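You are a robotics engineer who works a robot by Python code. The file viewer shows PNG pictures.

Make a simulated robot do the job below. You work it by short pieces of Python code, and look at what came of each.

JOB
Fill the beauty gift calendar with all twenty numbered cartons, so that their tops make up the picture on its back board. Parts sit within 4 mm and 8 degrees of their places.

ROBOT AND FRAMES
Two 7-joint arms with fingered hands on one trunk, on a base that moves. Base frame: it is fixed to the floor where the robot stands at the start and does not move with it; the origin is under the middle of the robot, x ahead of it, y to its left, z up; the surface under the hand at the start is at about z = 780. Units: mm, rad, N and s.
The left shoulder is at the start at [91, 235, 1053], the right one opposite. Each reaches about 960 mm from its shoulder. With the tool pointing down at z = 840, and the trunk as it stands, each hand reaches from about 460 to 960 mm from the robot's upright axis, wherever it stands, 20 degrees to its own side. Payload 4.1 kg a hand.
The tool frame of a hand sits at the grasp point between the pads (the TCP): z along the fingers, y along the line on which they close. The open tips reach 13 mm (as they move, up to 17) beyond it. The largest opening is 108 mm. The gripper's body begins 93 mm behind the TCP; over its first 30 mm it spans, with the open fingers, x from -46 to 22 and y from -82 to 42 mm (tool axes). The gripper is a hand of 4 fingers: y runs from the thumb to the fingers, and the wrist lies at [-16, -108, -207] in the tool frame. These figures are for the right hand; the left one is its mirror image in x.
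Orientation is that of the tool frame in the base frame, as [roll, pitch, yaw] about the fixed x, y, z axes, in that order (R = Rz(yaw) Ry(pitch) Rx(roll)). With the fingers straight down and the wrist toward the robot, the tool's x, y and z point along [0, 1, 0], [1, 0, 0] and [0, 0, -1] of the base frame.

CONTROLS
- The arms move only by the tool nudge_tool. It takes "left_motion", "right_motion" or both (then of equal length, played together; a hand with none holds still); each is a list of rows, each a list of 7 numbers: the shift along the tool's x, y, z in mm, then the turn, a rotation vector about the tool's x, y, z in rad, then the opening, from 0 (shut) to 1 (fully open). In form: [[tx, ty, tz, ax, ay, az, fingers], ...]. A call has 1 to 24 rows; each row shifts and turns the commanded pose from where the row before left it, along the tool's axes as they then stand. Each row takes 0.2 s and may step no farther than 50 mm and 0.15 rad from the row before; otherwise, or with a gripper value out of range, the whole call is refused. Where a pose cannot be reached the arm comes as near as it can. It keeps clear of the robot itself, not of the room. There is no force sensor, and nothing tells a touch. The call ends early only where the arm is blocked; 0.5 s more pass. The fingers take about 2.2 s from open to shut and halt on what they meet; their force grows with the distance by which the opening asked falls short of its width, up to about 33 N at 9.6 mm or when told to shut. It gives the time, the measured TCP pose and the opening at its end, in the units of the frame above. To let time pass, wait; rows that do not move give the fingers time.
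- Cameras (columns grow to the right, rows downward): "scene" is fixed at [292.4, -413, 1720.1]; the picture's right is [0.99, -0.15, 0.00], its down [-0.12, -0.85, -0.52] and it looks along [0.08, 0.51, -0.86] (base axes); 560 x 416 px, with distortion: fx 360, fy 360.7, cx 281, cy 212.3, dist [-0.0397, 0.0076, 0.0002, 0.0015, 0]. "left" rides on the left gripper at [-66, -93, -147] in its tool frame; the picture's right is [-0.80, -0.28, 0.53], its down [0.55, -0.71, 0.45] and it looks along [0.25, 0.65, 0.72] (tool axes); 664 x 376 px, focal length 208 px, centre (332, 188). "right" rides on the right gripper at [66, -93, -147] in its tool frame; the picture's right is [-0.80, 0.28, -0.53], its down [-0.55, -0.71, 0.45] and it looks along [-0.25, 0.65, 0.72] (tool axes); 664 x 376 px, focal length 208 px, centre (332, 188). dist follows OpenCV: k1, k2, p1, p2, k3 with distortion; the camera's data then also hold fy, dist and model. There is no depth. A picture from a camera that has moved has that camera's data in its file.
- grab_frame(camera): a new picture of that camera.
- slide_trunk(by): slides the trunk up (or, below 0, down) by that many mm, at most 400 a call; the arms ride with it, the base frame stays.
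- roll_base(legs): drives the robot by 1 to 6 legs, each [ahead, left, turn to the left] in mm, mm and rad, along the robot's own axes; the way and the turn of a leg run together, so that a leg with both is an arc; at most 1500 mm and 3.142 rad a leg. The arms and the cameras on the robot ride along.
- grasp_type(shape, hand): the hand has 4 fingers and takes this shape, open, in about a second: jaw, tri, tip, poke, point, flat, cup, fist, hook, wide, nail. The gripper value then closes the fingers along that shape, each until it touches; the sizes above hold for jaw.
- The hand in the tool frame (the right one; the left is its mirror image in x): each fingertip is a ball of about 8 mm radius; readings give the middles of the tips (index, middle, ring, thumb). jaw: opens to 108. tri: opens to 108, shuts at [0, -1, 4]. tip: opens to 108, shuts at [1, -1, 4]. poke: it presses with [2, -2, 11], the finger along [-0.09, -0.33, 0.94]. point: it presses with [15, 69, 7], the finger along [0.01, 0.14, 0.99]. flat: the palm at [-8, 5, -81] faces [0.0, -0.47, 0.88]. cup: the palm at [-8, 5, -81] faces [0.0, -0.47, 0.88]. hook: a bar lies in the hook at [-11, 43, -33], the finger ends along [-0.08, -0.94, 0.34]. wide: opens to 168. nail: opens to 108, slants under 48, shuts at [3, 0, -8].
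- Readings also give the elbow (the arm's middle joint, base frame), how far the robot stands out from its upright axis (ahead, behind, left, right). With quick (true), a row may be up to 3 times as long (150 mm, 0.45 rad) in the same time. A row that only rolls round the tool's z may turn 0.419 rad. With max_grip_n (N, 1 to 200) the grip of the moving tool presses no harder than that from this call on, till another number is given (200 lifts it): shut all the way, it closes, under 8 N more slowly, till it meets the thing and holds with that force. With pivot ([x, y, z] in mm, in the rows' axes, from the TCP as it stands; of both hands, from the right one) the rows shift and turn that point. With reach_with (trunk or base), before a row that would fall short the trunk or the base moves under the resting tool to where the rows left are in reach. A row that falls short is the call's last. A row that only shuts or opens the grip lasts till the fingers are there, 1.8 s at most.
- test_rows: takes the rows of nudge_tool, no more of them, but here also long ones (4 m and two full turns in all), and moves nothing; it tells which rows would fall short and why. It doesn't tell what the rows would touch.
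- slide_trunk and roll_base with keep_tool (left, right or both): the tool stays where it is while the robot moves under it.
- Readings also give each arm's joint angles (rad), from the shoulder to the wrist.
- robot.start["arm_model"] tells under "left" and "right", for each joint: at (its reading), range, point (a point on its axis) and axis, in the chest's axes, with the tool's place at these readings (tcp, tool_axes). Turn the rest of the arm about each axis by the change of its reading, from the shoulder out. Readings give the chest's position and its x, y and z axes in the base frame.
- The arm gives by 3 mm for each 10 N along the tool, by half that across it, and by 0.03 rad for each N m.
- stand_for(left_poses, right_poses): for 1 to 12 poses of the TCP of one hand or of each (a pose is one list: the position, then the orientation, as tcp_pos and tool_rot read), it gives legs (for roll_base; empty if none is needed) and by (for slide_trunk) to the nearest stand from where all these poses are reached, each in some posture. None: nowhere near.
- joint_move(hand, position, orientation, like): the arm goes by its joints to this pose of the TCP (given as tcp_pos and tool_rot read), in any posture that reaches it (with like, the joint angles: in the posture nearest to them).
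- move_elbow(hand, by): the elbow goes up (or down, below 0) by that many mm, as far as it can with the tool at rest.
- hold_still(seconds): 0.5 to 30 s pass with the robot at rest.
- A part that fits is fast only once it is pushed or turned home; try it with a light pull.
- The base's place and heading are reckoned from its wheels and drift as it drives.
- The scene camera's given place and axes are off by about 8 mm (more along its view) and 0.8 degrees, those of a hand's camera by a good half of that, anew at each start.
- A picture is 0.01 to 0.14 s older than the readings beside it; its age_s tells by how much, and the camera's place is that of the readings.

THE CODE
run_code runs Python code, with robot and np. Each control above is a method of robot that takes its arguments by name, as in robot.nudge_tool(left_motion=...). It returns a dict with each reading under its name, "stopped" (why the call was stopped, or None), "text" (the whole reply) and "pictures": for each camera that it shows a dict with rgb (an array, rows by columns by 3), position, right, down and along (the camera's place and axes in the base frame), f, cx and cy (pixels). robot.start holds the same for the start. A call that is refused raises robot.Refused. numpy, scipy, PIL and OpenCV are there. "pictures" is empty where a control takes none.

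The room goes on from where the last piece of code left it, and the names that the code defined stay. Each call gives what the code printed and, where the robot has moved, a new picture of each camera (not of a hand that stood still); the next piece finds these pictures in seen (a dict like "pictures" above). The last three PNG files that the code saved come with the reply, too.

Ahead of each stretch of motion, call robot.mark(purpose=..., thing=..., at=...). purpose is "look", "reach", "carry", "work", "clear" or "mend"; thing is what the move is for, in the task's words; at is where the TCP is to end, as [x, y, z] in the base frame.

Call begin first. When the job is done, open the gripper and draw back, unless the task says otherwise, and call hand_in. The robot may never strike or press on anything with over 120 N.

Request:
begin()

```text
The code runs in /workdir/runs/start0.
clock: 0.0
left_tcp_pos: [590.6, 222.4, 1069.4]
left_tool_rot: [-3.14, 0.002, 1.572]
left_finger_gap: 107.6
left_shape: jaw
left_fingertips: [[-8.4, 60.8, 4.6], [9.7, 61.7, 4.2], [28.2, 62.0, -0.1], [7.2, -61.6, 2.4]]
left_joint angles: [1.293, 1.082, -0.548, 2.18, 1.292, -1.888, 1.192]
left_elbow: [371.5, 496.3, 1081.9]
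right_tcp_pos: [545.2, -264.8, 1092.3]
right_tool_rot: [-3.14, 0.002, 1.571]
right_finger_gap: 107.5
right_shape: jaw
right_fingertips: [[8.5, 61.0, 3.8], [-9.4, 61.8, 4.1], [-27.9, 62.6, -1.0], [-7.2, -61.3, 2.6]]
right_joint angles: [1.377, 1.309, -0.548, 1.869, -1.717, 1.772, -2.328]
right_elbow: [309.9, -538.6, 1132.1]
trunk travel left (down, up): [-545.0, 395.0]
robot x, y, heading: [-1.7, -0.9, -0.005]
stands out: [672.0, 289.0, 576.0, 621.0]
chest position: [3.3, -0.4, 1037.4]
chest axes: [[1.0, 0.0, -0.0039], [0.0, 1.0, 0.0003], [0.0039, -0.0003, 1.0]]
at 0 s; pictures: scene, right, left
```

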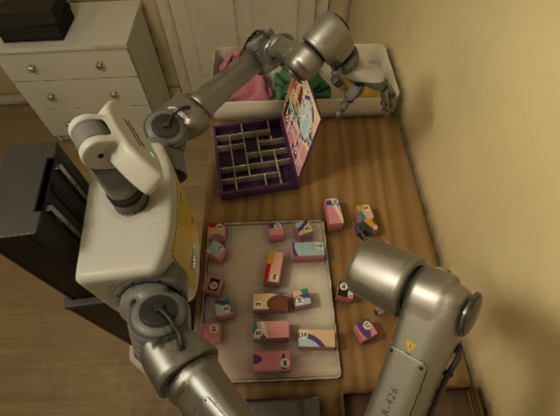

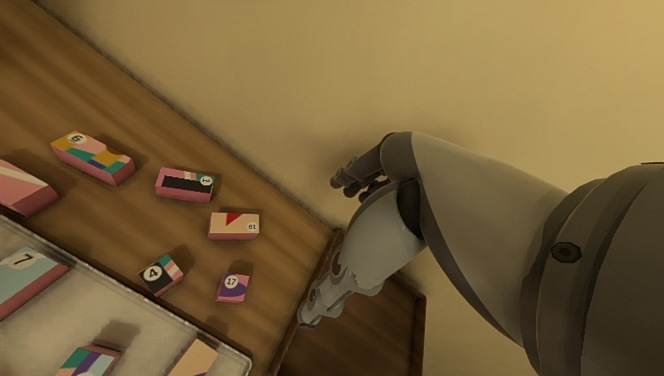

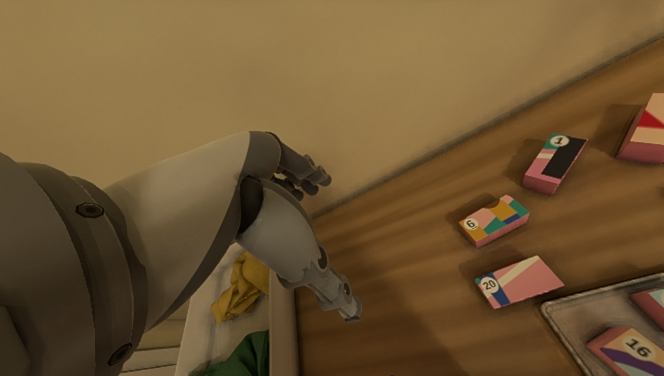

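```python
import numpy as np, cv2, json
from PIL import Image
s=robot.start
print(s.keys())
for k,v in s['pictures'].items():
    print(k,{kk:(vv if kk!='rgb' else vv.shape) for kk,vv in v.items()})
print(s['arm_model'])
sc=s['pictures']['scene']['rgb']
def up(img,box,k,name):
    x0,y0,x1,y1=box
    im=cv2.resize(img[y0:y1,x0:x1],None,fx=k,fy=k,interpolation=cv2.INTER_CUBIC)
    Image.fromarray(im).save(name)
up(sc,(190,60,350,220),6,'a.png')
up(sc,(190,190,400,390),5,'b.png')
up(sc,(0,0,560,416),2,'c.png')
```

```text
dict_keys(['stopped', 'text', 'clock', 'left_tcp_pos', 'left_tool_rot', 'left_finger_gap', 'left_shape', 'left_fingertips', 'left_joint angles', 'left_elbow', 'right_tcp_pos', 'right_tool_rot', 'right_finger_gap', 'right_shape', 'right_fingertips', 'right_joint angles', 'right_elbow', 'trunk travel left (down, up)', 'robot x, y, heading', 'stands out', 'chest position', 'chest axes', 'pictures', 'arm_model'])
scene {'position': array([ 292.4, -413. , 1720.1]), 'right': array([ 0.9893, -0.1458,  0.    ]), 'down': array([-0.1249, -0.8479, -0.5153]), 'along': array([ 0.0751,  0.5098, -0.857 ]), 'f': 360.0, 'cx': 281.0, 'cy': 212.3, 'fy': 360.7, 'dist': array([-0.0397,  0.0076,  0.0002,  0.0015,  0.    ]), 'model': 'radial', 'age_s': 0.089, 'rgb': (416, 560, 3)}
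right {'position': array([ 451.7, -197.8, 1239.7]), 'right': array([ 0.2835, -0.7976,  0.5323]), 'down': array([-0.7061, -0.5493, -0.447 ]), 'along': array([ 0.6489, -0.2491, -0.7189]), 'f': 207.6, 'cx': 332.0, 'cy': 188.0, 'age_s': 0.044, 'rgb': (376, 664, 3)}
left {'position': array([ 496.4,  156.1, 1218.6]), 'right': array([-0.2835, -0.7973, -0.5328]), 'down': array([-0.7055,  0.5498, -0.4473]), 'along': array([ 0.6495,  0.2491, -0.7184]), 'f': 207.6, 'cx': 332.0, 'cy': 188.0, 'age_s': 0.037, 'rgb': (376, 664, 3)}
{'left': {'at': [1.29277, 1.08245, -0.54821, 2.18027, 1.29067, -1.8888, 1.19136], 'range': [[-1.15192, 2.96706], [-0.40143, 2.56563], [-2.56563, 2.56563], [0.03491, 2.51327], [-2.86234, 2.86234], [-2.00713, 2.00713], [-3.00197, 3.00197]], 'point': [[65.9, 165.9, 0.5], [86.8, 234.9, 15.7], [165.1, 318.8, 18.5], [366.3, 497.0, 43.5], [404.0, 412.4, 103.4], [472.2, 238.5, 243.9], [505.6, 238.5, 200.3]], 'axis': [[0.0012, -0.9554, -0.2953], [0.2709, -0.2839, 0.9198], [-0.6818, -0.7311, -0.0249], [0.4388, -0.3815, -0.8136], [-0.0897, 0.8823, -0.4621], [-0.738, -0.3704, -0.5641], [-0.6073, 0.0, 0.7945]], 'slides': [False, False, False, False, False, False, False], 'tcp': [581.8, 222.3, 37.7], 'tool_axes': [[0.0, 1.0, 0.0], [1.0, 0.0, 0.0069], [0.0069, 0.0, -1.0]]}, 'right': {'at': [1.37672, 1.30917, -0.54716, 1.86907, -1.71688, 1.77064, -2.32792], 'range': [[-1.15192, 2.96706], [-0.40143, 2.56563], [-2.56563, 2.56563], [0.03491, 2.51327], [-2.86234, 2.86234], [-2.00713, 2.00713], [-3.00197, 3.00197]], 'point': [[65.9, -165.4, 0.6], [87.2, -233.8, 17.5], [147.1, -330.1, 35.2], [305.8, -539.6, 96.7], [370.8, -485.1, 167.1], [426.3, -280.4, 265.4], [459.7, -280.5, 221.7]], 'axis': [[-0.0012, -0.9553, 0.2958], [-0.1891, -0.2902, -0.9381], [0.5219, -0.8389, 0.1543], [-0.6119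, -0.2422, 0.7529], [0.4146, 0.7125, 0.5661], [-0.5772, 0.6869, -0.4416], [0.6071, -0.0006, -0.7946]], 'slides': [False, False, False, False, False, False, False], 'tcp': [535.9, -264.4, 59.2], 'tool_axes': [[0.0004, 1.0, -0.0005], [1.0, -0.0004, 0.0067], [0.0067, -0.0005, -1.0]]}}
at 0 s; pictures: a.png, b.png, c.png
```

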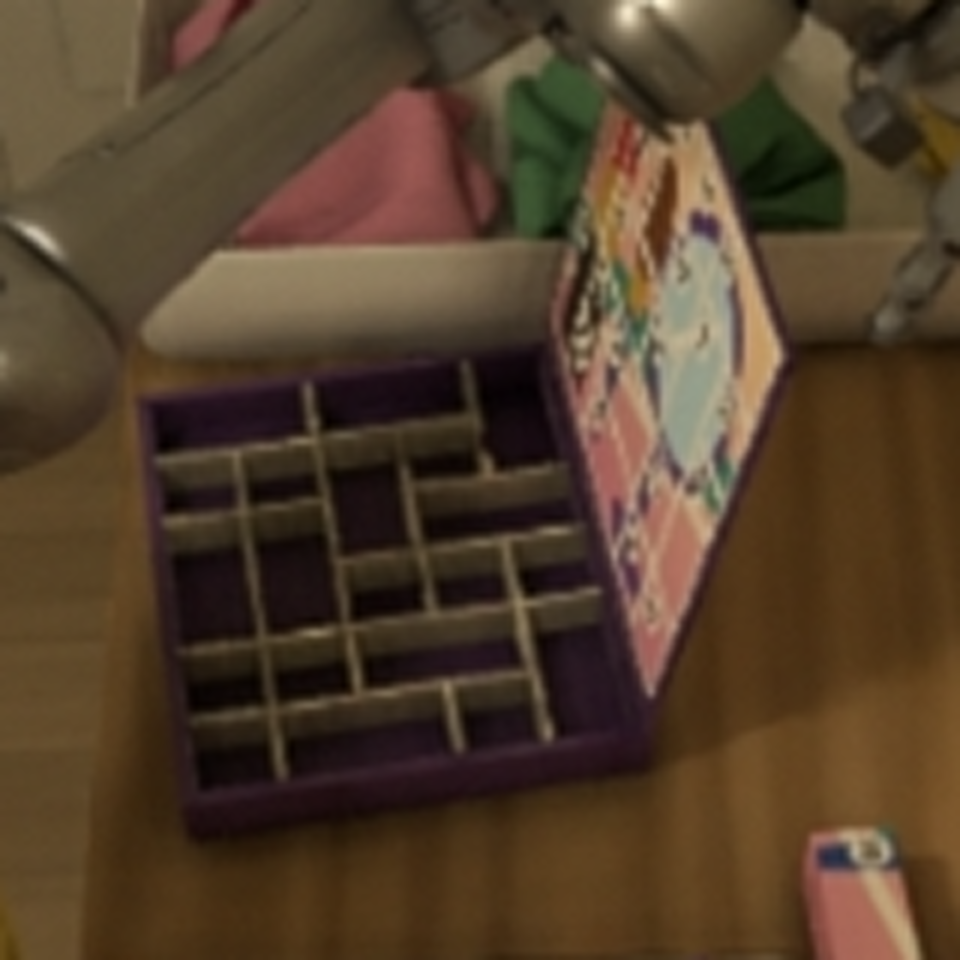

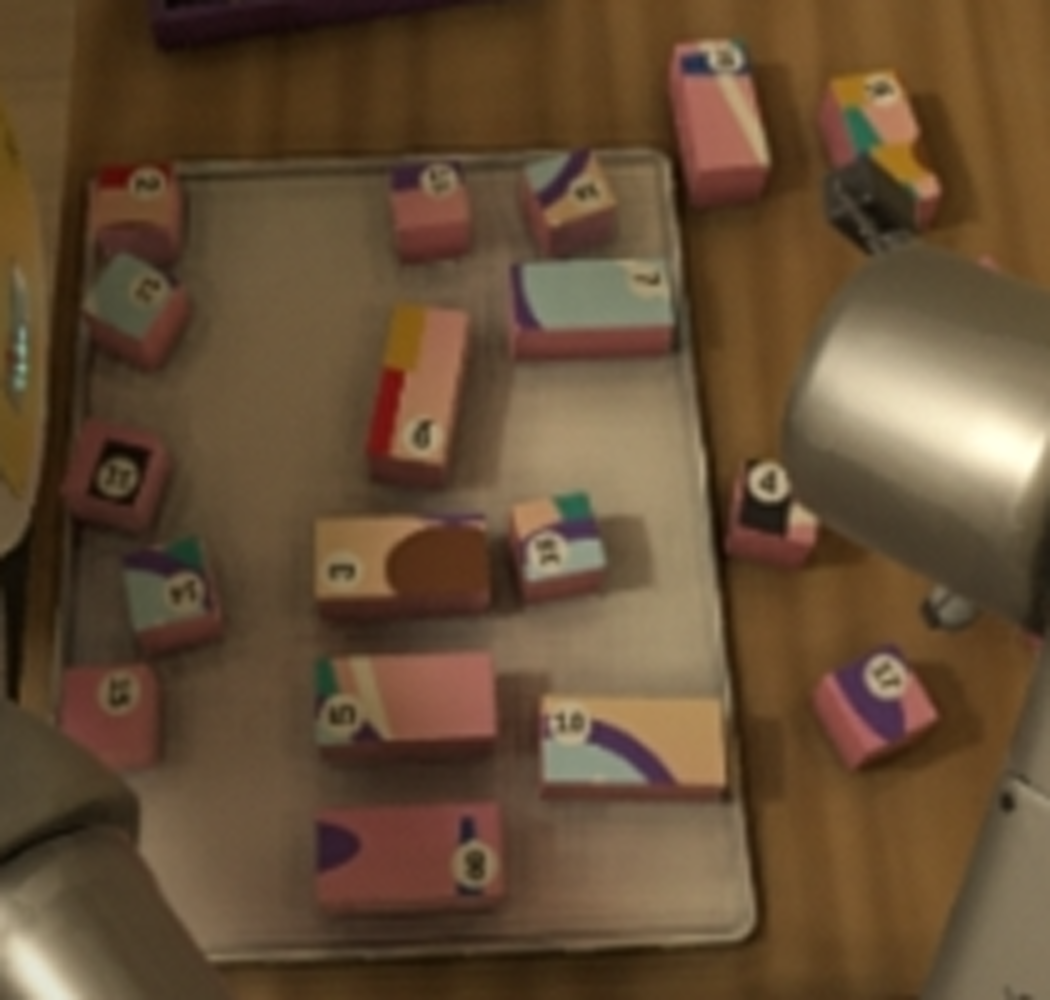

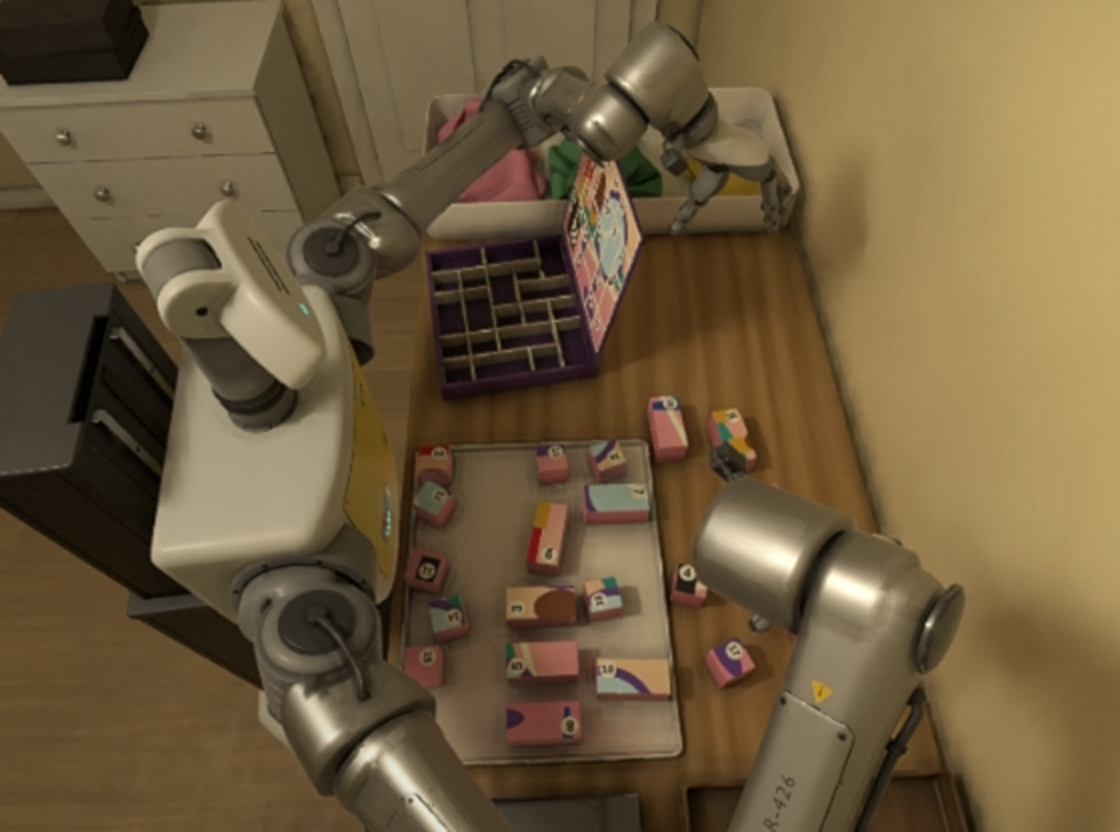

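```python
from scipy.spatial.transform import Rotation as Rot
def camR(c): return np.array([c['right'],c['down'],c['along']],float)
def proj(c,P):
    P=np.atleast_2d(np.asarray(P,float)); q=(P-c['position'])@camR(c).T
    x=q[:,0]/q[:,2]; y=q[:,1]/q[:,2]
    if 'dist' in c and c['dist'] is not None:
        k1,k2,p1,p2,k3=c['dist']; r2=x*x+y*y; rad=1+k1*r2+k2*r2*r2+k3*r2**3
        x,y=x*rad+2*p1*x*y+p2*(r2+2*x*x), y*rad+p1*(r2+2*y*y)+2*p2*x*y
    uv=np.c_[c['f']*x+c['cx'], c.get('fy',c['f'])*y+c['cy']]
    uv[q[:,2]<=1]=-1e4
    return uv
def ray(c,uv):
    uv=np.atleast_2d(np.asarray(uv,float))
    K=np.array([[c['f'],0,c['cx']],[0,c.get('fy',c['f']),c['cy']],[0,0,1]])
    d=c.get('dist'); d=np.zeros(5) if d is None else np.array(d,float)
    n=cv2.undistortPoints(uv.reshape(-1,1,2),K,d).reshape(-1,2)
    return np.c_[n,np.ones(len(n))]@camR(c)
def bp(c,uv,z):
    r=ray(c,uv); t=(z-c['position'][2])/r[:,2]
    return c['position']+r*t[:,None]
def plane_view(c,O,U,V,w,h,k):
    # image col along U, row along V, k px/mm
    u,v=np.meshgrid((np.arange(int(w*k))+0.5)/k,(np.arange(int(h*k))+0.5)/k)
    P=np.asarray(O,float)+u.reshape(-1,1)*np.asarray(U,float)+v.reshape(-1,1)*np.asarray(V,float)
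    m=proj(c,P).astype(np.float32)
    return cv2.remap(c['rgb'],m[:,0].reshape(u.shape),m[:,1].reshape(u.shape),cv2.INTER_CUBIC)
def top(c,x0,x1,y0,y1,z,k,grid=50,gain=1.3):
    # robot view: up = +x, right = -y
    im=plane_view(c,[x1,y1,z],[0,-1,0],[-1,0,0],y1-y0,x1-x0,k)
    im=np.clip(im.astype(float)*gain,0,255).astype(np.uint8).copy()
    if grid:
        for x in range(int(np.ceil(x0/grid))*grid,int(x1)+1,grid):
            r=int((x1-x)*k); cv2.line(im,(0,r),(12,r),(255,255,255),1); cv2.putText(im,str(x),(14,r+4),0,0.4,(255,255,255),1)
            for y in range(int(np.ceil(y0/grid))*grid,int(y1)+1,grid):
                cv2.drawMarker(im,(int((y1-y)*k),r),(0,255,0),cv2.MARKER_CROSS,5,1)
        for y in range(int(np.ceil(y0/grid))*grid,int(y1)+1,grid):
            q=int((y1-y)*k); cv2.putText(im,str(y),(q-12,12),0,0.4,(255,255,255),1)
    return im
def save(im,n): Image.fromarray(im).save(n)
S0=s['pictures']['scene']; R0=s['pictures']['right']; L0=s['pictures']['left']
save(top(S0,150,750,-400,450,815,1.5),'a.png')
save(top(R0,400,750,-400,150,815,2),'b.png')
save(top(L0,400,750,-400,150,815,2),'c.png')
```

```text
at 0 s; pictures: a.png, b.png, c.png
```

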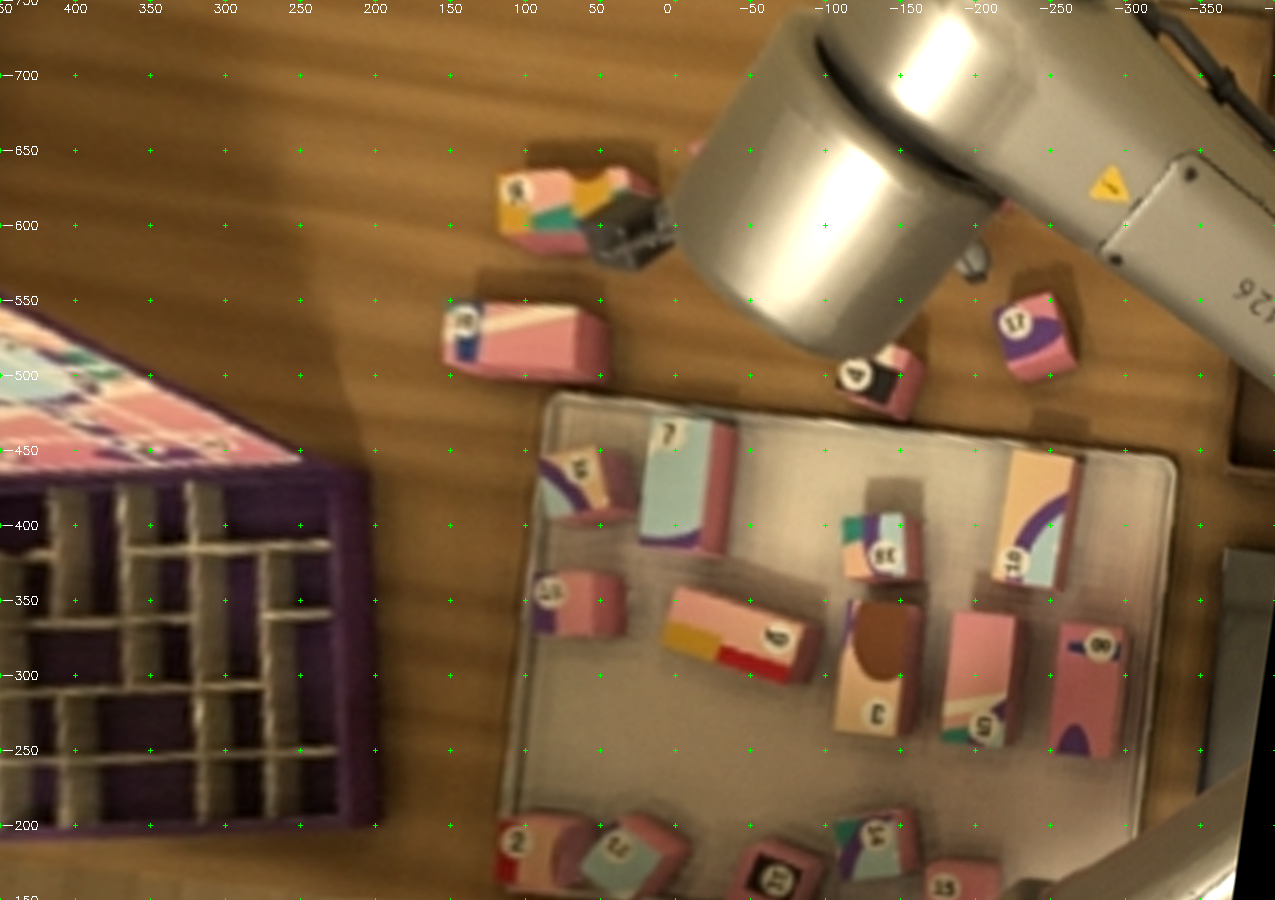

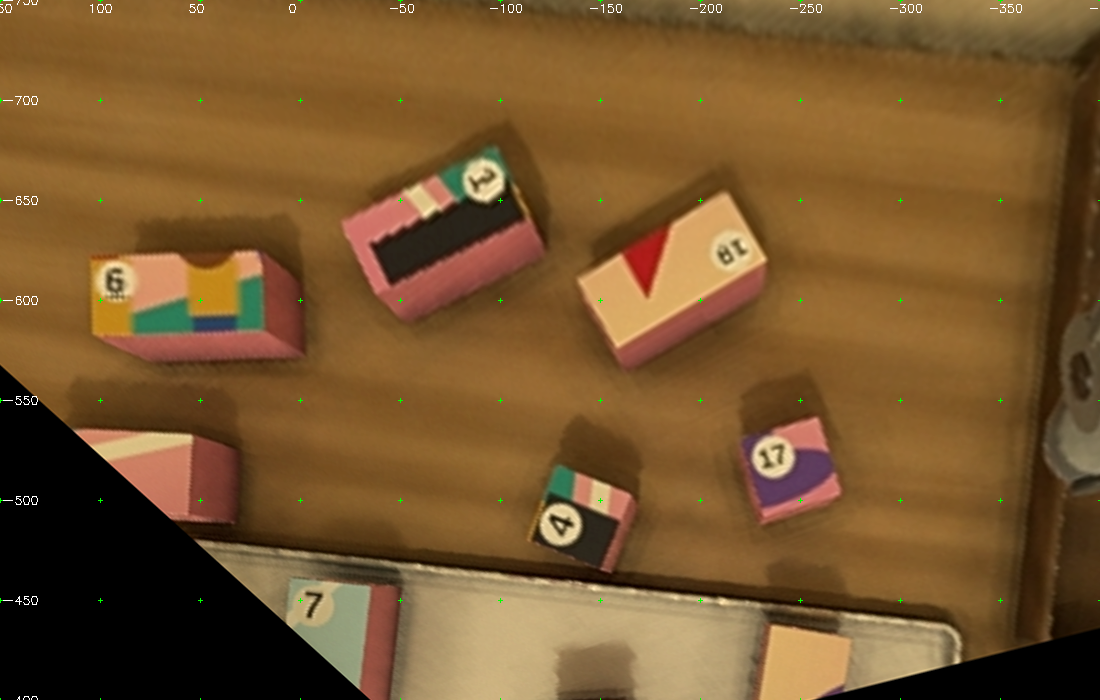

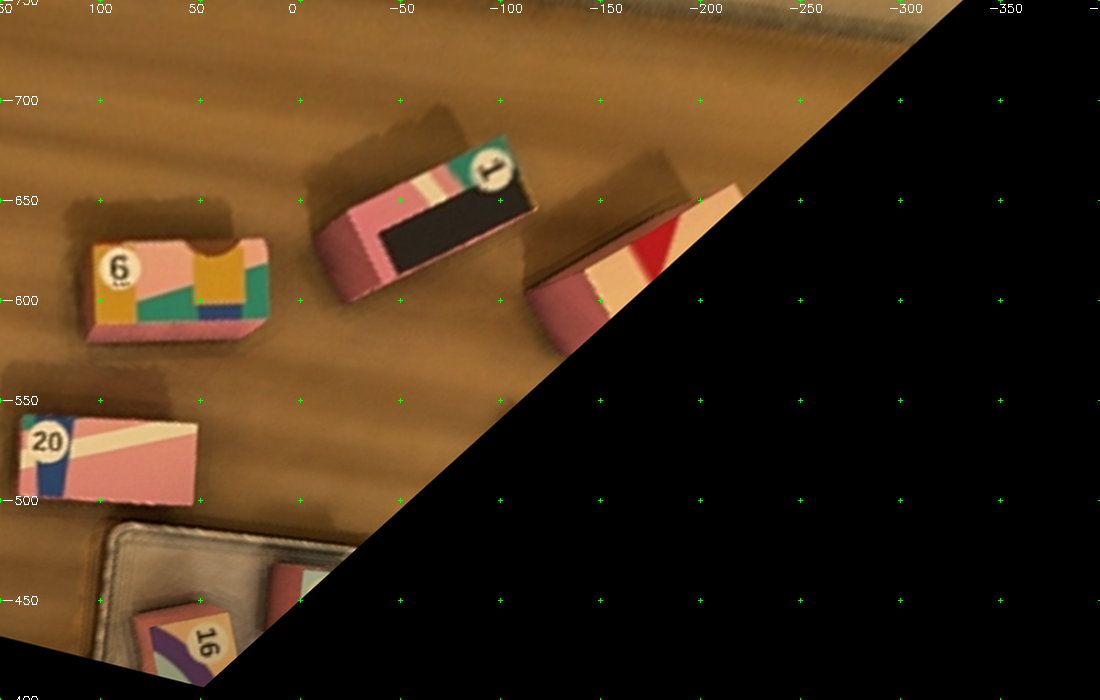

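```python
save(top(S0,170,470,190,540,815,3),'a.png')
up(sc,(0,100,220,416),3.5,'c.png')
# board corners
bl=np.array([190+552/6-0.5,60+325/6-0.5]); br=np.array([190+652/6-0.5,60+700/6-0.5]); tr=np.array([190+785/6-0.5,60+355/6-0.5])
print(bp(S0,[bl,br],815))
for z in (1000,1020,1040,1060): print(z,bp(S0,[tr],z))
for z in (600,700,800,900,1000,1100): print(z,bp(S0,[[56,143],[32,235],[8,147]],z).round())
```

```text
[[432.31152734 525.6670738  815.        ]
 [443.88552614 247.62137504 815.        ]]
1000 [[ 507.48606162  298.89154598 1000.        ]]
1020 [[ 501.51227849  279.11952693 1020.        ]]
1040 [[ 495.53849536  259.34750788 1040.        ]]
1060 [[ 489.56471223  239.57548882 1060.        ]]
600 [[-494.  726.  600.]
 [-503.  290.  600.]
 [-696.  736.  600.]]
700 [[-424.  624.  700.]
 [-432.  227.  700.]
 [-608.  633.  700.]]
800 [[-354.  522.  800.]
 [-361.  164.  800.]
 [-520.  531.  800.]]
900 [[-283.  421.  900.]
 [-290.  102.  900.]
 [-431.  428.  900.]]
1000 [[-213.  319. 1000.]
 [-219.   39. 1000.]
 [-343.  326. 1000.]]
1100 [[-143.  217. 1100.]
 [-148.  -24. 1100.]
 [-255.  223. 1100.]]
at 0 s; pictures: a.png, c.png
```

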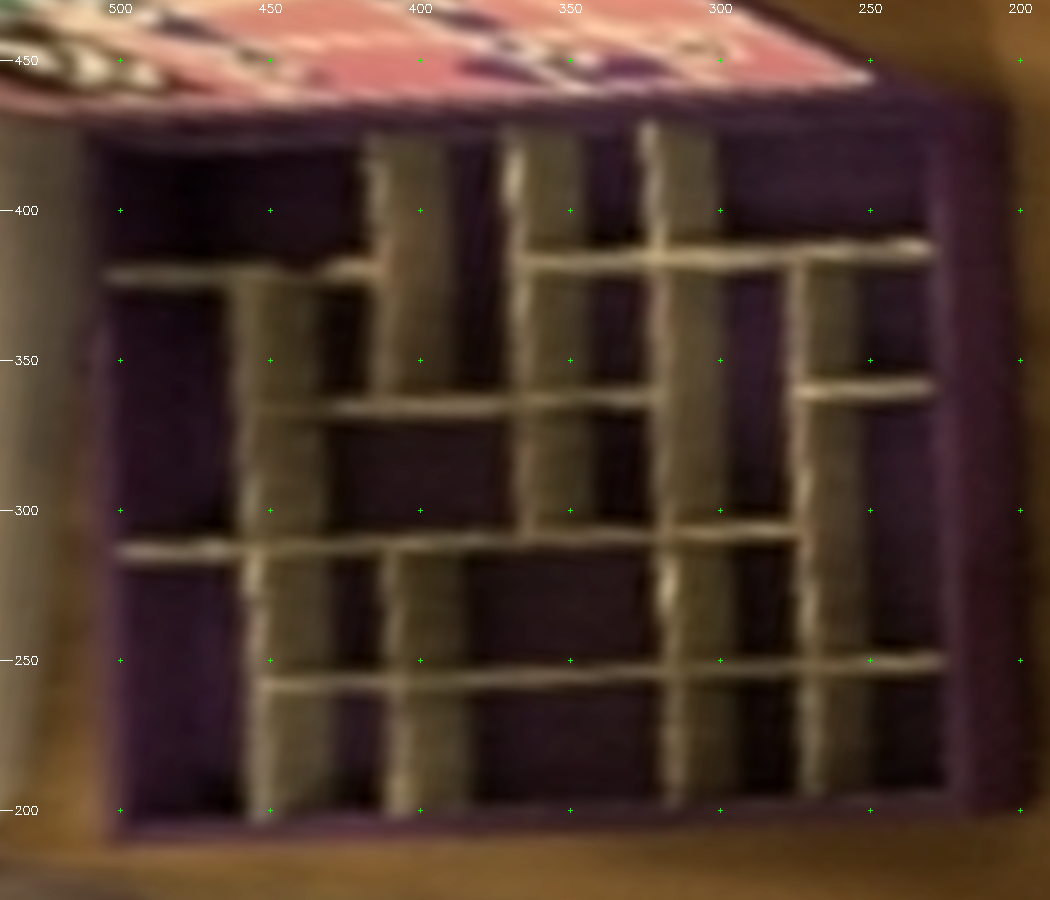

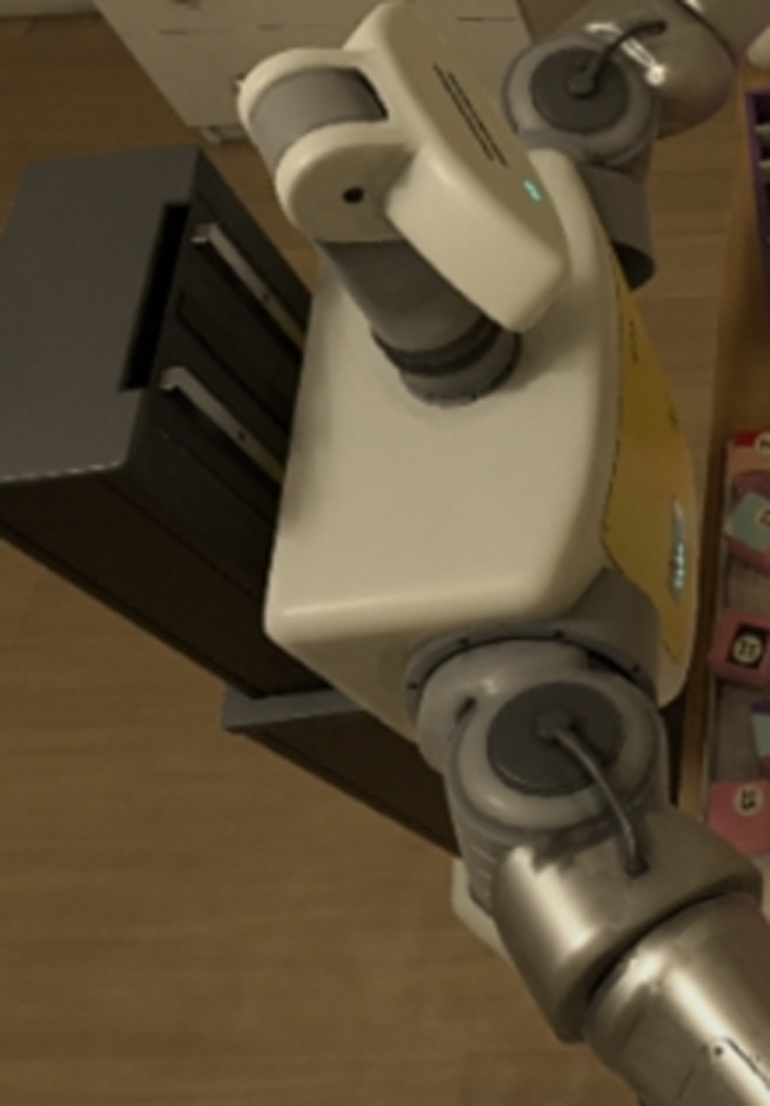

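```python
def px(a,b): return np.array([190+a/6-0.5,60+b/6-0.5])
src=np.float32([px(618,88),px(695,112),px(652,697),px(553,325)])
# homography guess: TL hidden; use 3D guess
O=np.array([474,500,1073.]); U=np.array([11,-276,0.]);U/=np.linalg.norm(U); V=np.array([-45,-2,-233.]);V/=np.linalg.norm(V)
im=plane_view(S0,O-20*U-20*V,U,V,320,280,3); save(im,'a.png')

AM=s['arm_model']
def rotax(a,t):
    a=np.asarray(a,float);a=a/np.linalg.norm(a)
    K=np.array([[0,-a[2],a[1]],[a[2],0,-a[0]],[-a[1],a[0],0]])
    return np.eye(3)+np.sin(t)*K+(1-np.cos(t))*K@K
class Arm:
    def __init__(s,h):
        m=AM[h]; s.h=h; s.q0=np.array(m['at']); s.rng=np.array(m['range']); s.P=np.array(m['point'],float); s.A=np.array(m['axis'],float); s.A/=np.linalg.norm(s.A,axis=1)[:,None]
        s.t=np.array(m['tcp'],float); s.R=np.array(m['tool_axes'],float).T
        u,_,vt=np.linalg.svd(s.R); s.R=u@vt
    def fk(s,q):
        R=np.eye(3);p=np.zeros(3);Ps=[];As=[]
        for i in range(7):
            Ps.append(R@s.P[i]+p);As.append(R@s.A[i])
            Ri=rotax(s.A[i],q[i]-s.q0[i]); p=p+R@(s.P[i]-Ri@s.P[i]); R=R@Ri
        return R@s.t+p,R@s.R,np.array(Ps),np.array(As)
    def ik(s,p,R,q,it=60,mar=0.05,center=0.0):
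        q=np.array(q,float); lo=s.rng[:,0]+mar; hi=s.rng[:,1]-mar
        for k in range(it):
            t,Rt,Ps,As=s.fk(q)
            e=np.r_[(p-t)/300,Rot.from_matrix(R@Rt.T).as_rotvec()]
            if np.abs(e).max()<1e-3 and (center==0 or k>15): return q,True
            J=np.r_[np.cross(As,t-Ps).T/300,As.T]
            free=np.ones(7,bool)
            for _ in range(3):
                Jf=J*free; Ji=Jf.T@np.linalg.inv(Jf@Jf.T+1e-3*np.eye(6)); dq=Ji@e
                if center and k<15:
                    u=(q-(lo+hi)/2)/((hi-lo)/2); g=-center*u**5*free; dq+= g-Ji@(Jf@g)
                bad=((q<=lo+1e-6)&(dq<0))|((q>=hi-1e-6)&(dq>0))
                if not bad.any(): break
                free&=~bad
            n=np.abs(dq).max()
            if n>0.3: dq*=0.3/n
            q=np.clip(q+dq,lo,hi)
        return q,False
ARM={h:Arm(h) for h in('left','right')}
Rd=np.array([[0,1,0],[1,0,0],[0,0,-1.]]).T
def Rz(t): return rotax([0,0,1],t)
def Rdown(yaw_deg,tilt=0,tx=0): return Rz(np.radians(yaw_deg))@Rd@rotax([0,1,0],np.radians(tilt))@rotax([1,0,0],np.radians(tx))
for h in ARM:
    print(h,ARM[h].fk(ARM[h].q0)[2].round())
    print(ARM[h].fk(np.zeros(7))[2].round(),ARM[h].fk(np.zeros(7))[3].round(2),ARM[h].fk(np.zeros(7))[0].round())
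import time
r=robot.stand_for(left_poses=[[320,360,850,-np.pi,0,np.pi/2],[220,480,850,-np.pi,0,np.pi/2],[220,240,850,-np.pi,0,np.pi/2],[170,60,850,-np.pi,0,np.pi/2]])
print(r['text'])
```

```text
left [[ 66. 166.   0.]
 [ 87. 235.  16.]
 [165. 319.  18.]
 [366. 497.  44.]
 [404. 412. 103.]
 [472. 238. 244.]
 [506. 238. 200.]]
[[  66.  166.    0.]
 [  66.  240.    0.]
 [  66.  239. -114.]
 [  99.  239. -382.]
 [  68.  239. -488.]
 [  69.  304. -713.]
 [  69.  305. -768.]] [[ 0.   -0.96 -0.3 ]
 [ 1.    0.    0.  ]
 [-0.    0.    1.  ]
 [ 0.   -1.    0.  ]
 [-0.    0.    1.  ]
 [ 0.   -1.    0.  ]
 [-0.    0.    1.  ]] [  31.  288. -943.]
right [[  66. -165.    1.]
 [  87. -234.   18.]
 [ 147. -330.   35.]
 [ 306. -540.   97.]
 [ 371. -485.  167.]
 [ 426. -280.  265.]
 [ 460. -280.  222.]]
[[  66. -165.    1.]
 [  66. -239.    1.]
 [  66. -239. -114.]
 [  99. -239. -382.]
 [  68. -239. -488.]
 [  69. -304. -712.]
 [  69. -304. -767.]] [[-0.   -0.96  0.3 ]
 [-1.    0.   -0.  ]
 [ 0.   -0.   -1.  ]
 [ 0.   -1.    0.  ]
 [ 0.   -0.   -1.  ]
 [ 0.   -1.    0.  ]
 [ 0.   -0.   -1.  ]] [  32. -288. -943.]
legs: []
by: 300.0
at 0 s; pictures: scene, a.png
```

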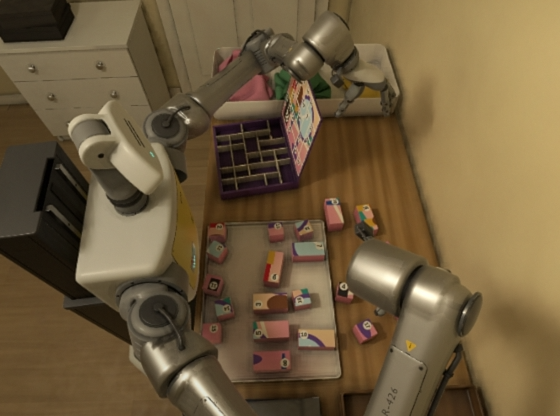

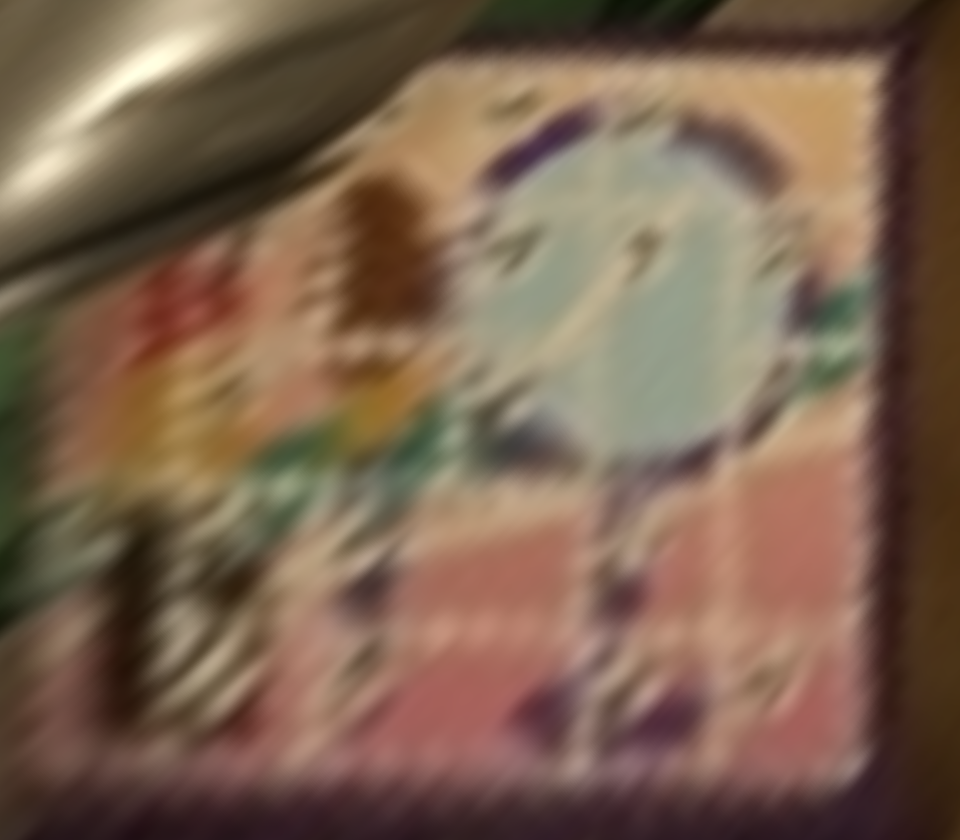

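```python
CART0={6:(607,60,0),20:(520,95,-2),1:(645,-72,-63),19:(615,-186,-148),17:(518,-245,15),4:(491,-141,68),7:(415,-12,-2),16:(425,55,-80),13:(340,65,0),9:(320,-45,-108),3:(300,-140,178),5:(295,-210,176),8:(285,-280,-95),10:(400,-250,85),18:(380,-140,180),2:(175,90,0),12:(175,25,-45),11:(160,-70,-25),14:(180,-140,-80),15:(145,-190,0)}
CELL={19:(0,0,1,2),3:(0,2,2,1),16:(0,3,1,1),10:(0,4,1,2),9:(1,0,2,1),2:(1,1,1,1),12:(1,3,1,1),7:(1,4,2,1),18:(1,5,1,1),6:(2,1,1,2),14:(2,3,1,1),5:(2,5,2,1),1:(3,0,2,1),4:(3,1,1,1),20:(3,2,1,2),13:(3,4,1,1),11:(4,1,1,1),8:(4,2,1,2),17:(4,4,1,1),15:(4,5,1,1)}
def tochest(p,R,st):
    bx,by,hd,cz=st; Rb=Rz(hd)
    return Rb.T@(np.asarray(p,float)-[bx,by,cz]),Rb.T@R
def body_ok(a,q):
    t,R,Ps,As=a.fk(q)
    pts=[Ps[3],Ps[4],(Ps[4]+Ps[5])/2,Ps[5],Ps[6],(Ps[6]+t)/2,t]
    lo=np.array([-300,-170,-900]);hi=np.array([130,170,130])
    d=min(np.linalg.norm(np.maximum(0,np.maximum(lo-p,p-hi))) for p in pts)
    return d>75
def yawscan(h,p,st,tilt=0,step=15):
    a=ARM[h]; out={}
    y0=-30 if h=='left' else 30
    pc,Rc=tochest(p,Rdown(y0,tilt),st); qs,ok=a.ik(pc,Rc,a.q0,it=100,center=0.1)
    for sg in(1,-1):
        q=qs.copy()
        for y in range(y0,y0+sg*181,sg*step):
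            pc,Rc=tochest(p,Rdown(y,tilt),st); q2,ok=a.ik(pc,Rc,q,it=40,center=0.1)
            out[y]=(ok,body_ok(a,q2),q2); q=q2
    return out
def show(h,st,pts):
    print(h,st)
    for n,p in pts.items():
        o=yawscan(h,p,st); ys=sorted(o)
        print('%8s'%str(n),''.join(('|' if y%90==0 else '')+('#' if o[y][0] and o[y][1] else 'b' if o[y][0] else '.') for y in ys),ys[0],ys[-1])
pts={n:[*CART0[n][:2],830] for n in(1,19,17,8,15,2,6,9)}
pts.update({'FL':[400,477,850],'FR':[408,247,850],'NL':[216,477,850],'NR':[224,247,850]})
t0=time.time()
for st in [(-150,-120,0,1037),(-150,-120,0,1200),(-150,-120,0,1330),(-100,-150,0,1250)]:
    show('left',st,pts)
print(time.time()-t0)
```

```text
left (-150, -120, 0, 1037)
       1 ..|......|######|######|..... -210 150
      19 ..|......|######|#####.|..... -210 150
      17 ..|....##|######|######|..... -210 150
       8 ##|######|######|######|#.... -210 150
      15 ##|####..|......|......|..... -210 150
       2 ..|..###.|......|......|..... -210 150
       6 ..|.....#|######|######|###.. -210 150
       9 ##|######|###...|...#.#|##... -210 150
      FL ..|.#####|######|######|##### -210 150
      FR ##|######|######|######|##... -210 150
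      NL .#|######|######|######|##### -210 150
      NR ##|######|###...|......|..... -210 150
left (-150, -120, 0, 1200)
       1 ..|......|.#####|#####.|..... -210 150
      19 ..|......|.#####|####..|..... -210 150
      17 ..|....##|######|#####.|..... -210 150
       8 ##|######|######|####..|..... -210 150
      15 ##|######|#####b|bbb...|..... -210 150
       2 ##|#####.|......|...bbb|..... -210 150
       6 ..|......|######|######|##... -210 150
       9 ##|######|######|##bb..|..... -210 150
      FL ..|.#####|######|######|##### -210 150
      FR ##|######|######|######|##... -210 150
      NL .#|######|######|######|###.. -210 150
      NR ##|######|###...|....bb|bb... -210 150
left (-150, -120, 0, 1330)
       1 ..|......|...###|###...|..... -210 150
      19 ..|......|...###|##....|..... -210 150
      17 ..|......|######|####..|..... -210 150
       8 ##|######|######|##bb..|..... -210 150
      15 ##|######|###bbb|bbbbb.|..... -210 150
       2 ##|######|#####b|bbbbbb|bb... -210 150
       6 ..|......|.#####|######|..... -210 150
       9 ##|######|######|#bbbbb|..... -210 150
      FL ..|......|.#####|######|##### -210 150
      FR ##|######|######|######|##### -210 150
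      NL .#|######|######|######|##### -210 150
      NR ##|######|######|####bb|bbb.. -210 150
left (-100, -150, 0, 1250)
       1 ..|......|######|######|..... -210 150
      19 ..|......|######|#####.|..... -210 150
      17 ..|...###|######|######|#.... -210 150
       8 ##|######|######|#bb...|..... -210 150
      15 ##|######|#bbbbb|bbbbb.|..... -210 150
       2 .#|####..|......|...bbb|b.... -210 150
       6 ..|....##|######|######|###.. -210 150
       9 ##|######|######|bbbbb.|..... -210 150
      FL ..|.#####|######|######|##### -210 150
      FR ##|######|######|######|##... -210 150
      NL ..|######|######|######|##### -210 150
      NR ##|######|####..|....bb|bbb.. -210 150
21.54139733314514
at 0 s; pictures: none, as the robot has not moved
```

```python
def brot(a,t):
    K=np.array([[0,-a[2],a[1]],[a[2],0,-a[0]],[-a[1],a[0],0]])
    return np.eye(3)+np.sin(t)[:,None,None]*K+(1-np.cos(t))[:,None,None]*(K@K)
def bfk(a,q):
    n=len(q);R=np.tile(np.eye(3),(n,1,1));p=np.zeros((n,3));Ps=[];As=[]
    for i in range(7):
        Ps.append(R@a.P[i]+p);As.append(R@a.A[i])
        Ri=brot(a.A[i],q[:,i]-a.q0[i]); p=p+(R@(a.P[i]-Ri@a.P[i])[...,None])[...,0]; R=R@Ri
    return R@a.t+p,R@a.R,np.stack(Ps,1),np.stack(As,1)
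def bik(a,p,R,q,it=25,cen=0.15):
    lo,hi=a.rng[:,0],a.rng[:,1]; q=q.copy()
    for k in range(it):
        t,Rt,Ps,As=bfk(a,q)
        e=np.c_[(p-t)/300,Rot.from_matrix(R@Rt.transpose(0,2,1)).as_rotvec()]
        J=np.concatenate([np.cross(As,t[:,None]-Ps).transpose(0,2,1)/300,As.transpose(0,2,1)],1)
        Ji=J.transpose(0,2,1)@np.linalg.inv(J@J.transpose(0,2,1)+2e-3*np.eye(6))
        dq=(Ji@e[...,None])[...,0]
        if k<it-5:
            g=cen*(np.exp(-(q-lo)/0.3)-np.exp(-(hi-q)/0.3)); g=np.clip(g,-.3,.3)
            dq+=g-(Ji@(J@g[...,None]))[...,0]
        m=np.abs(dq).max(1,keepdims=True); q=q+dq*np.minimum(1,0.3/np.maximum(m,1e-9))
        q=np.clip(q,lo-0.4,hi+0.4); q[:,3]=np.maximum(q[:,3],0.2)
    t,Rt,Ps,As=bfk(a,q)
    err=np.linalg.norm(p-t,axis=1)
    mar=np.minimum(q-lo,hi-q); mar[:,3]=np.minimum(q[:,3]-0.35,hi[3]-q[:,3])
    pts=np.stack([Ps[:,3],Ps[:,4],Ps[:,5],Ps[:,6],(Ps[:,6]+t)/2,t],1)
    l=np.array([-300,-170,-900]);h=np.array([130,170,130])
    d=np.linalg.norm(np.maximum(0,np.maximum(l-pts,pts-h)),axis=2).min(1)
    m=np.minimum(mar.min(1),(d-80)/150); m[err>3]=-1
    return q,m
def cellpos(n):
    r,c,h,w=CELL[n]; u=(2-(r+(h-1)/2))*46; v=(2.5-(c+(w-1)/2))*46
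    return np.array([312,362,850])+Rz(np.radians(1.8))@[u,v,0]
def wrap(a): return (a+180)%360-180
def scanstand(st,h='left'):
    a=ARM[h]; P=[];Y=[];key=[]
    for n in CART0:
        for yq in(-88,2,92):
            yp=wrap(yq+CART0[n][2]-2+30)-30
            P+= [[*CART0[n][:2],830],cellpos(n)];Y+=[yp,yq];key.append((n,yq,yp))
    P=np.array(P,float);Y=np.array(Y,float)
    Rb=Rz(st[2]); pc=(P-[st[0],st[1],st[3]])@Rb
    q=np.tile(a.q0,(len(P),1))
    for f in(0,0.33,0.66,1):
        R=np.array([Rb.T@Rdown(-30+(y+30)*f) for y in Y]); q,m=bik(a,pc,R,q,it=25 if f in(0,1) else 10)
    return key,m.reshape(-1,2),q
ALLOW={19:[92,-88],10:[-88,92],16:[92,-88],3:[92,-88]}
def score(st):
    key,m,q=scanstand(st); best={}
    for (n,yq,yp),mm in zip(key,m):
        if n in ALLOW and yq not in ALLOW[n]: continue
        best[n]=max(best.get(n,(-9,)),(mm.min().round(2),yq))
    return best
t0=time.time();res=[]
for bx in(-150,-200,-250):
  for by in(-50,-130,-210):
    for hd in(0,0.3):
      for cz in(1100,1200):
        b=score((bx,by,hd,cz)); v=sorted(b.items(),key=lambda kv:kv[1][0]); res.append((v[0][1][0],v[1][1][0],(bx,by,hd,cz),[(k,float(x[0]),x[1]) for k,x in v[:4]]))
for r in sorted(res,reverse=True)[:16]: print(r[2],r[3])
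print(time.time()-t0)
```

```text
(-200, -210, 0, 1200) [(15, 0.06, -88), (11, 0.09, -88), (2, 0.15, -88), (3, 0.19, 92)]
(-150, -210, 0.3, 1100) [(15, -0.01, -88), (11, 0.06, -88), (2, 0.09, -88), (3, 0.13, 92)]
(-150, -210, 0, 1200) [(11, -0.04, -88), (15, -0.03, -88), (2, 0.02, -88), (12, 0.09, -88)]
(-200, -130, 0, 1100) [(2, -0.05, -88), (11, 0.01, -88), (15, 0.04, -88), (5, 0.06, 2)]
(-150, -130, 0, 1200) [(2, -0.07, -88), (3, 0.01, 92), (11, 0.02, -88), (14, 0.04, 2)]
(-200, -210, 0, 1100) [(15, -0.09, -88), (11, -0.02, -88), (2, 0.07, -88), (12, 0.16, -88)]
(-150, -210, 0, 1100) [(11, -0.17, -88), (15, -0.11, 92), (12, 0.0, -88), (2, 0.03, -88)]
(-150, -50, 0, 1200) [(3, -0.19, 92), (2, -0.07, -88), (19, 0.0, 92), (5, 0.0, 2)]
(-150, -130, 0, 1100) [(2, -0.19, -88), (11, -0.12, -88), (12, -0.03, -88), (15, -0.03, -88)]
(-150, -50, 0, 1100) [(2, -0.24, -88), (5, -0.08, -88), (12, 0.01, -88), (11, 0.02, -88)]
(-200, -130, 0, 1200) [(19, -1.0, 92), (3, 0.04, 92), (2, 0.05, -88), (1, 0.08, 92)]
(-150, -210, 0.3, 1200) [(19, -1.0, 92), (2, 0.03, -88), (15, 0.12, -88), (3, 0.14, 92)]
(-150, -130, 0.3, 1100) [(19, -1.0, 92), (2, -0.01, -88), (3, 0.09, 92), (5, 0.09, 92)]
(-200, -50, 0, 1100) [(19, -1.0, 92), (2, -0.1, -88), (5, -0.02, 2), (3, 0.08, 92)]
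(-250, -210, 0, 1100) [(19, -1.0, 92), (2, -0.17, 2), (15, 0.02, -88), (16, 0.14, 92)]
(-150, -50, 0.3, 1200) [(1, -1.0, 92), (19, -1.0, 92), (17, -1.0, 92), (3, -0.16, 92)]
6.926573991775513
at 0 s; pictures: none, as the robot has not moved
```

```python
import itertools
SC={}
for bx in(-130,-180,-230,-280,-330,-380):
  for by in(-50,-120,-190,-260):
      for cz in(1040,1110,1180):
        SC[(bx,by,0,cz)]=score((bx,by,0,cz))
res=[]
for a,b in itertools.combinations(SC,2):
    v=sorted((max(SC[a][n][0],SC[b][n][0]),n) for n in CART0)
    res.append((v[0][0]+0.3*v[1][0]+0.2*v[3][0],a,b,v[:4]))
for r in sorted(res,reverse=True)[:12]: print(r[1],r[2],[(float(x),n) for x,n in r[3]])
_,a,b,_=max(res)
for st in(a,b):
    key,m,q=scanstand(st); print(st)
    for n in CART0: print(n,[(k[1],k[2],mm.round(2).tolist()) for k,mm in zip(key,m) if k[0]==n])
```

```text
(-180, -260, 0, 1180) (-380, -120, 0, 1180) [(0.28, 2), (0.28, 4), (0.3, 16), (0.32, 1)]
(-180, -260, 0, 1180) (-380, -50, 0, 1180) [(0.26, 3), (0.26, 16), (0.28, 4), (0.3, 2)]
(-180, -260, 0, 1180) (-330, -50, 0, 1180) [(0.24, 16), (0.26, 3), (0.28, 2), (0.32, 1)]
(-180, -260, 0, 1180) (-330, -50, 0, 1110) [(0.24, 16), (0.26, 3), (0.32, 1), (0.32, 2)]
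(-180, -260, 0, 1180) (-330, -50, 0, 1040) [(0.24, 16), (0.26, 3), (0.28, 2), (0.32, 1)]
(-180, -260, 0, 1180) (-280, -120, 0, 1180) [(0.24, 16), (0.25, 2), (0.26, 3), (0.32, 1)]
(-130, -260, 0, 1180) (-380, -120, 0, 1180) [(0.22, 5), (0.28, 2), (0.3, 16), (0.32, 4)]
(-180, -260, 0, 1110) (-380, -120, 0, 1180) [(0.23, 4), (0.25, 5), (0.28, 2), (0.3, 16)]
(-180, -260, 0, 1180) (-280, -50, 0, 1180) [(0.22, 2), (0.24, 16), (0.26, 3), (0.32, 1)]
(-180, -260, 0, 1110) (-380, -50, 0, 1180) [(0.23, 4), (0.24, 3), (0.25, 5), (0.26, 16)]
(-180, -190, 0, 1180) (-380, -120, 0, 1180) [(0.2, 5), (0.28, 2), (0.28, 19), (0.29, 1)]
(-130, -260, 0, 1180) (-380, -50, 0, 1180) [(0.21, 3), (0.22, 5), (0.29, 16), (0.3, 2)]
(-180, -260, 0, 1180)
6 [(-88, -90, [-1.0, 0.28]), (2, 0, [0.99, 0.76]), (92, 90, [0.24, 0.28])]
20 [(-88, -92, [0.57, 0.42]), (2, -2, [0.79, 0.54]), (92, 88, [-0.01, 0.14])]
1 [(-88, -153, [-1.0, 0.18]), (2, -63, [0.24, 0.75]), (92, 27, [0.7, 0.32])]
19 [(-88, 122, [-1.0, -1.0]), (2, -148, [-1.0, 0.98]), (92, -58, [0.7, 0.42])]
17 [(-88, -75, [0.99, 0.57]), (2, 15, [0.46, 0.28]), (92, 105, [0.03, -0.09])]
4 [(-88, -22, [0.68, 0.28]), (2, 68, [-0.08, 0.74]), (92, -202, [0.1, 0.27])]
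7 [(-88, -92, [0.79, 0.49]), (2, -2, [0.39, 0.52]), (92, 88, [-0.35, 0.1])]
16 [(-88, -170, [0.24, 0.31]), (2, -80, [0.82, 0.81]), (92, 10, [0.44, 0.19])]
13 [(-88, -90, [0.6, 0.55]), (2, 0, [0.21, 0.37]), (92, 90, [-0.39, 0.04])]
9 [(-88, -198, [0.35, -1.0]), (2, -108, [0.51, 1.06]), (92, -18, [0.13, 0.43])]
3 [(-88, 88, [-0.16, 0.18]), (2, -182, [0.48, 0.87]), (92, -92, [0.31, 0.26])]
5 [(-88, 86, [-0.29, 0.62]), (2, -184, [0.52, 0.32]), (92, -94, [0.33, 0.01])]
8 [(-88, -185, [0.55, 0.45]), (2, -95, [0.37, 0.45]), (92, -5, [0.23, 0.05])]
10 [(-88, -5, [0.46, 0.45]), (2, 85, [-0.4, 0.65]), (92, -185, [0.32, 0.08])]
18 [(-88, 90, [-1.0, 0.55]), (2, -180, [0.37, 0.48]), (92, -90, [0.57, 0.03])]
2 [(-88, -90, [0.17, -1.0]), (2, 0, [-0.11, 0.95]), (92, 90, [-0.53, 0.34])]
12 [(-88, -135, [0.2, 0.38]), (2, -45, [-0.07, 0.68]), (92, 45, [-0.06, 0.18])]
11 [(-88, -115, [0.02, 0.32]), (2, -25, [-0.21, 0.65]), (92, 65, [-0.53, 0.19])]
14 [(-88, -170, [0.28, 0.43]), (2, -80, [-0.06, 0.58]), (92, 10, [-0.05, 0.16])]
15 [(-88, -90, [-0.07, 0.64]), (2, 0, [-0.29, 0.18]), (92, 90, [-0.53, -0.24])]
(-380, -120, 0, 1180)
6 [(-88, -90, [-1.0, -1.0]), (2, 0, [-1.0, 0.98]), (92, 90, [-1.0, 0.18])]
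20 [(-88, -92, [-1.0, 0.47]), (2, -2, [-1.0, 0.73]), (92, 88, [-1.0, 0.04])]
1 [(-88, -153, [-1.0, 0.01]), (2, -63, [-1.0, 0.89]), (92, 27, [-1.0, 0.2])]
19 [(-88, 122, [-1.0, -1.0]), (2, -148, [-1.0, 0.57]), (92, -58, [-1.0, -1.0])]
17 [(-88, -75, [-1.0, 0.65]), (2, 15, [-1.0, 0.49]), (92, 105, [-1.0, -0.09])]
4 [(-88, -22, [-1.0, 0.24]), (2, 68, [-1.0, 0.86]), (92, -202, [-1.0, 0.15])]
7 [(-88, -92, [-1.0, 0.34]), (2, -2, [0.87, 0.89]), (92, 88, [-1.0, 0.05])]
16 [(-88, -170, [-1.0, -1.0]), (2, -80, [-1.0, 0.89]), (92, 10, [0.81, 0.3])]
13 [(-88, -90, [0.78, 0.59]), (2, 0, [0.75, 0.64]), (92, 90, [-0.08, -0.06])]
9 [(-88, -198, [-1.0, -1.0]), (2, -108, [0.71, 0.91]), (92, -18, [0.81, 0.36])]
3 [(-88, 88, [-0.06, -1.0]), (2, -182, [-1.0, 0.92]), (92, -92, [0.9, 0.33])]
5 [(-88, 86, [0.04, 0.62]), (2, -184, [-1.0, 0.67]), (92, -94, [0.75, -0.09])]
8 [(-88, -185, [-1.0, 0.54]), (2, -95, [0.59, 0.59]), (92, -5, [0.55, 0.0])]
10 [(-88, -5, [0.46, -1.0]), (2, 85, [-1.0, 1.0]), (92, -185, [-1.0, 0.27])]
18 [(-88, 90, [-1.0, 0.24]), (2, -180, [-1.0, 0.93]), (92, -90, [0.26, 0.06])]
2 [(-88, -90, [0.59, -1.0]), (2, 0, [0.28, 0.93]), (92, 90, [-0.39, 0.34])]
12 [(-88, -135, [0.65, -1.0]), (2, -45, [0.34, 1.04]), (92, 45, [-0.1, 0.18])]
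11 [(-88, -115, [0.71, 0.41]), (2, -25, [0.33, 0.72]), (92, 65, [-0.4, 0.11])]
14 [(-88, -170, [0.44, 0.37]), (2, -80, [0.59, 0.86]), (92, 10, [0.24, 0.07])]
15 [(-88, -90, [0.6, 0.72]), (2, 0, [0.3, 0.45]), (92, 90, [-1.0, -0.21])]
at 0 s; pictures: none, as the robot has not moved
```

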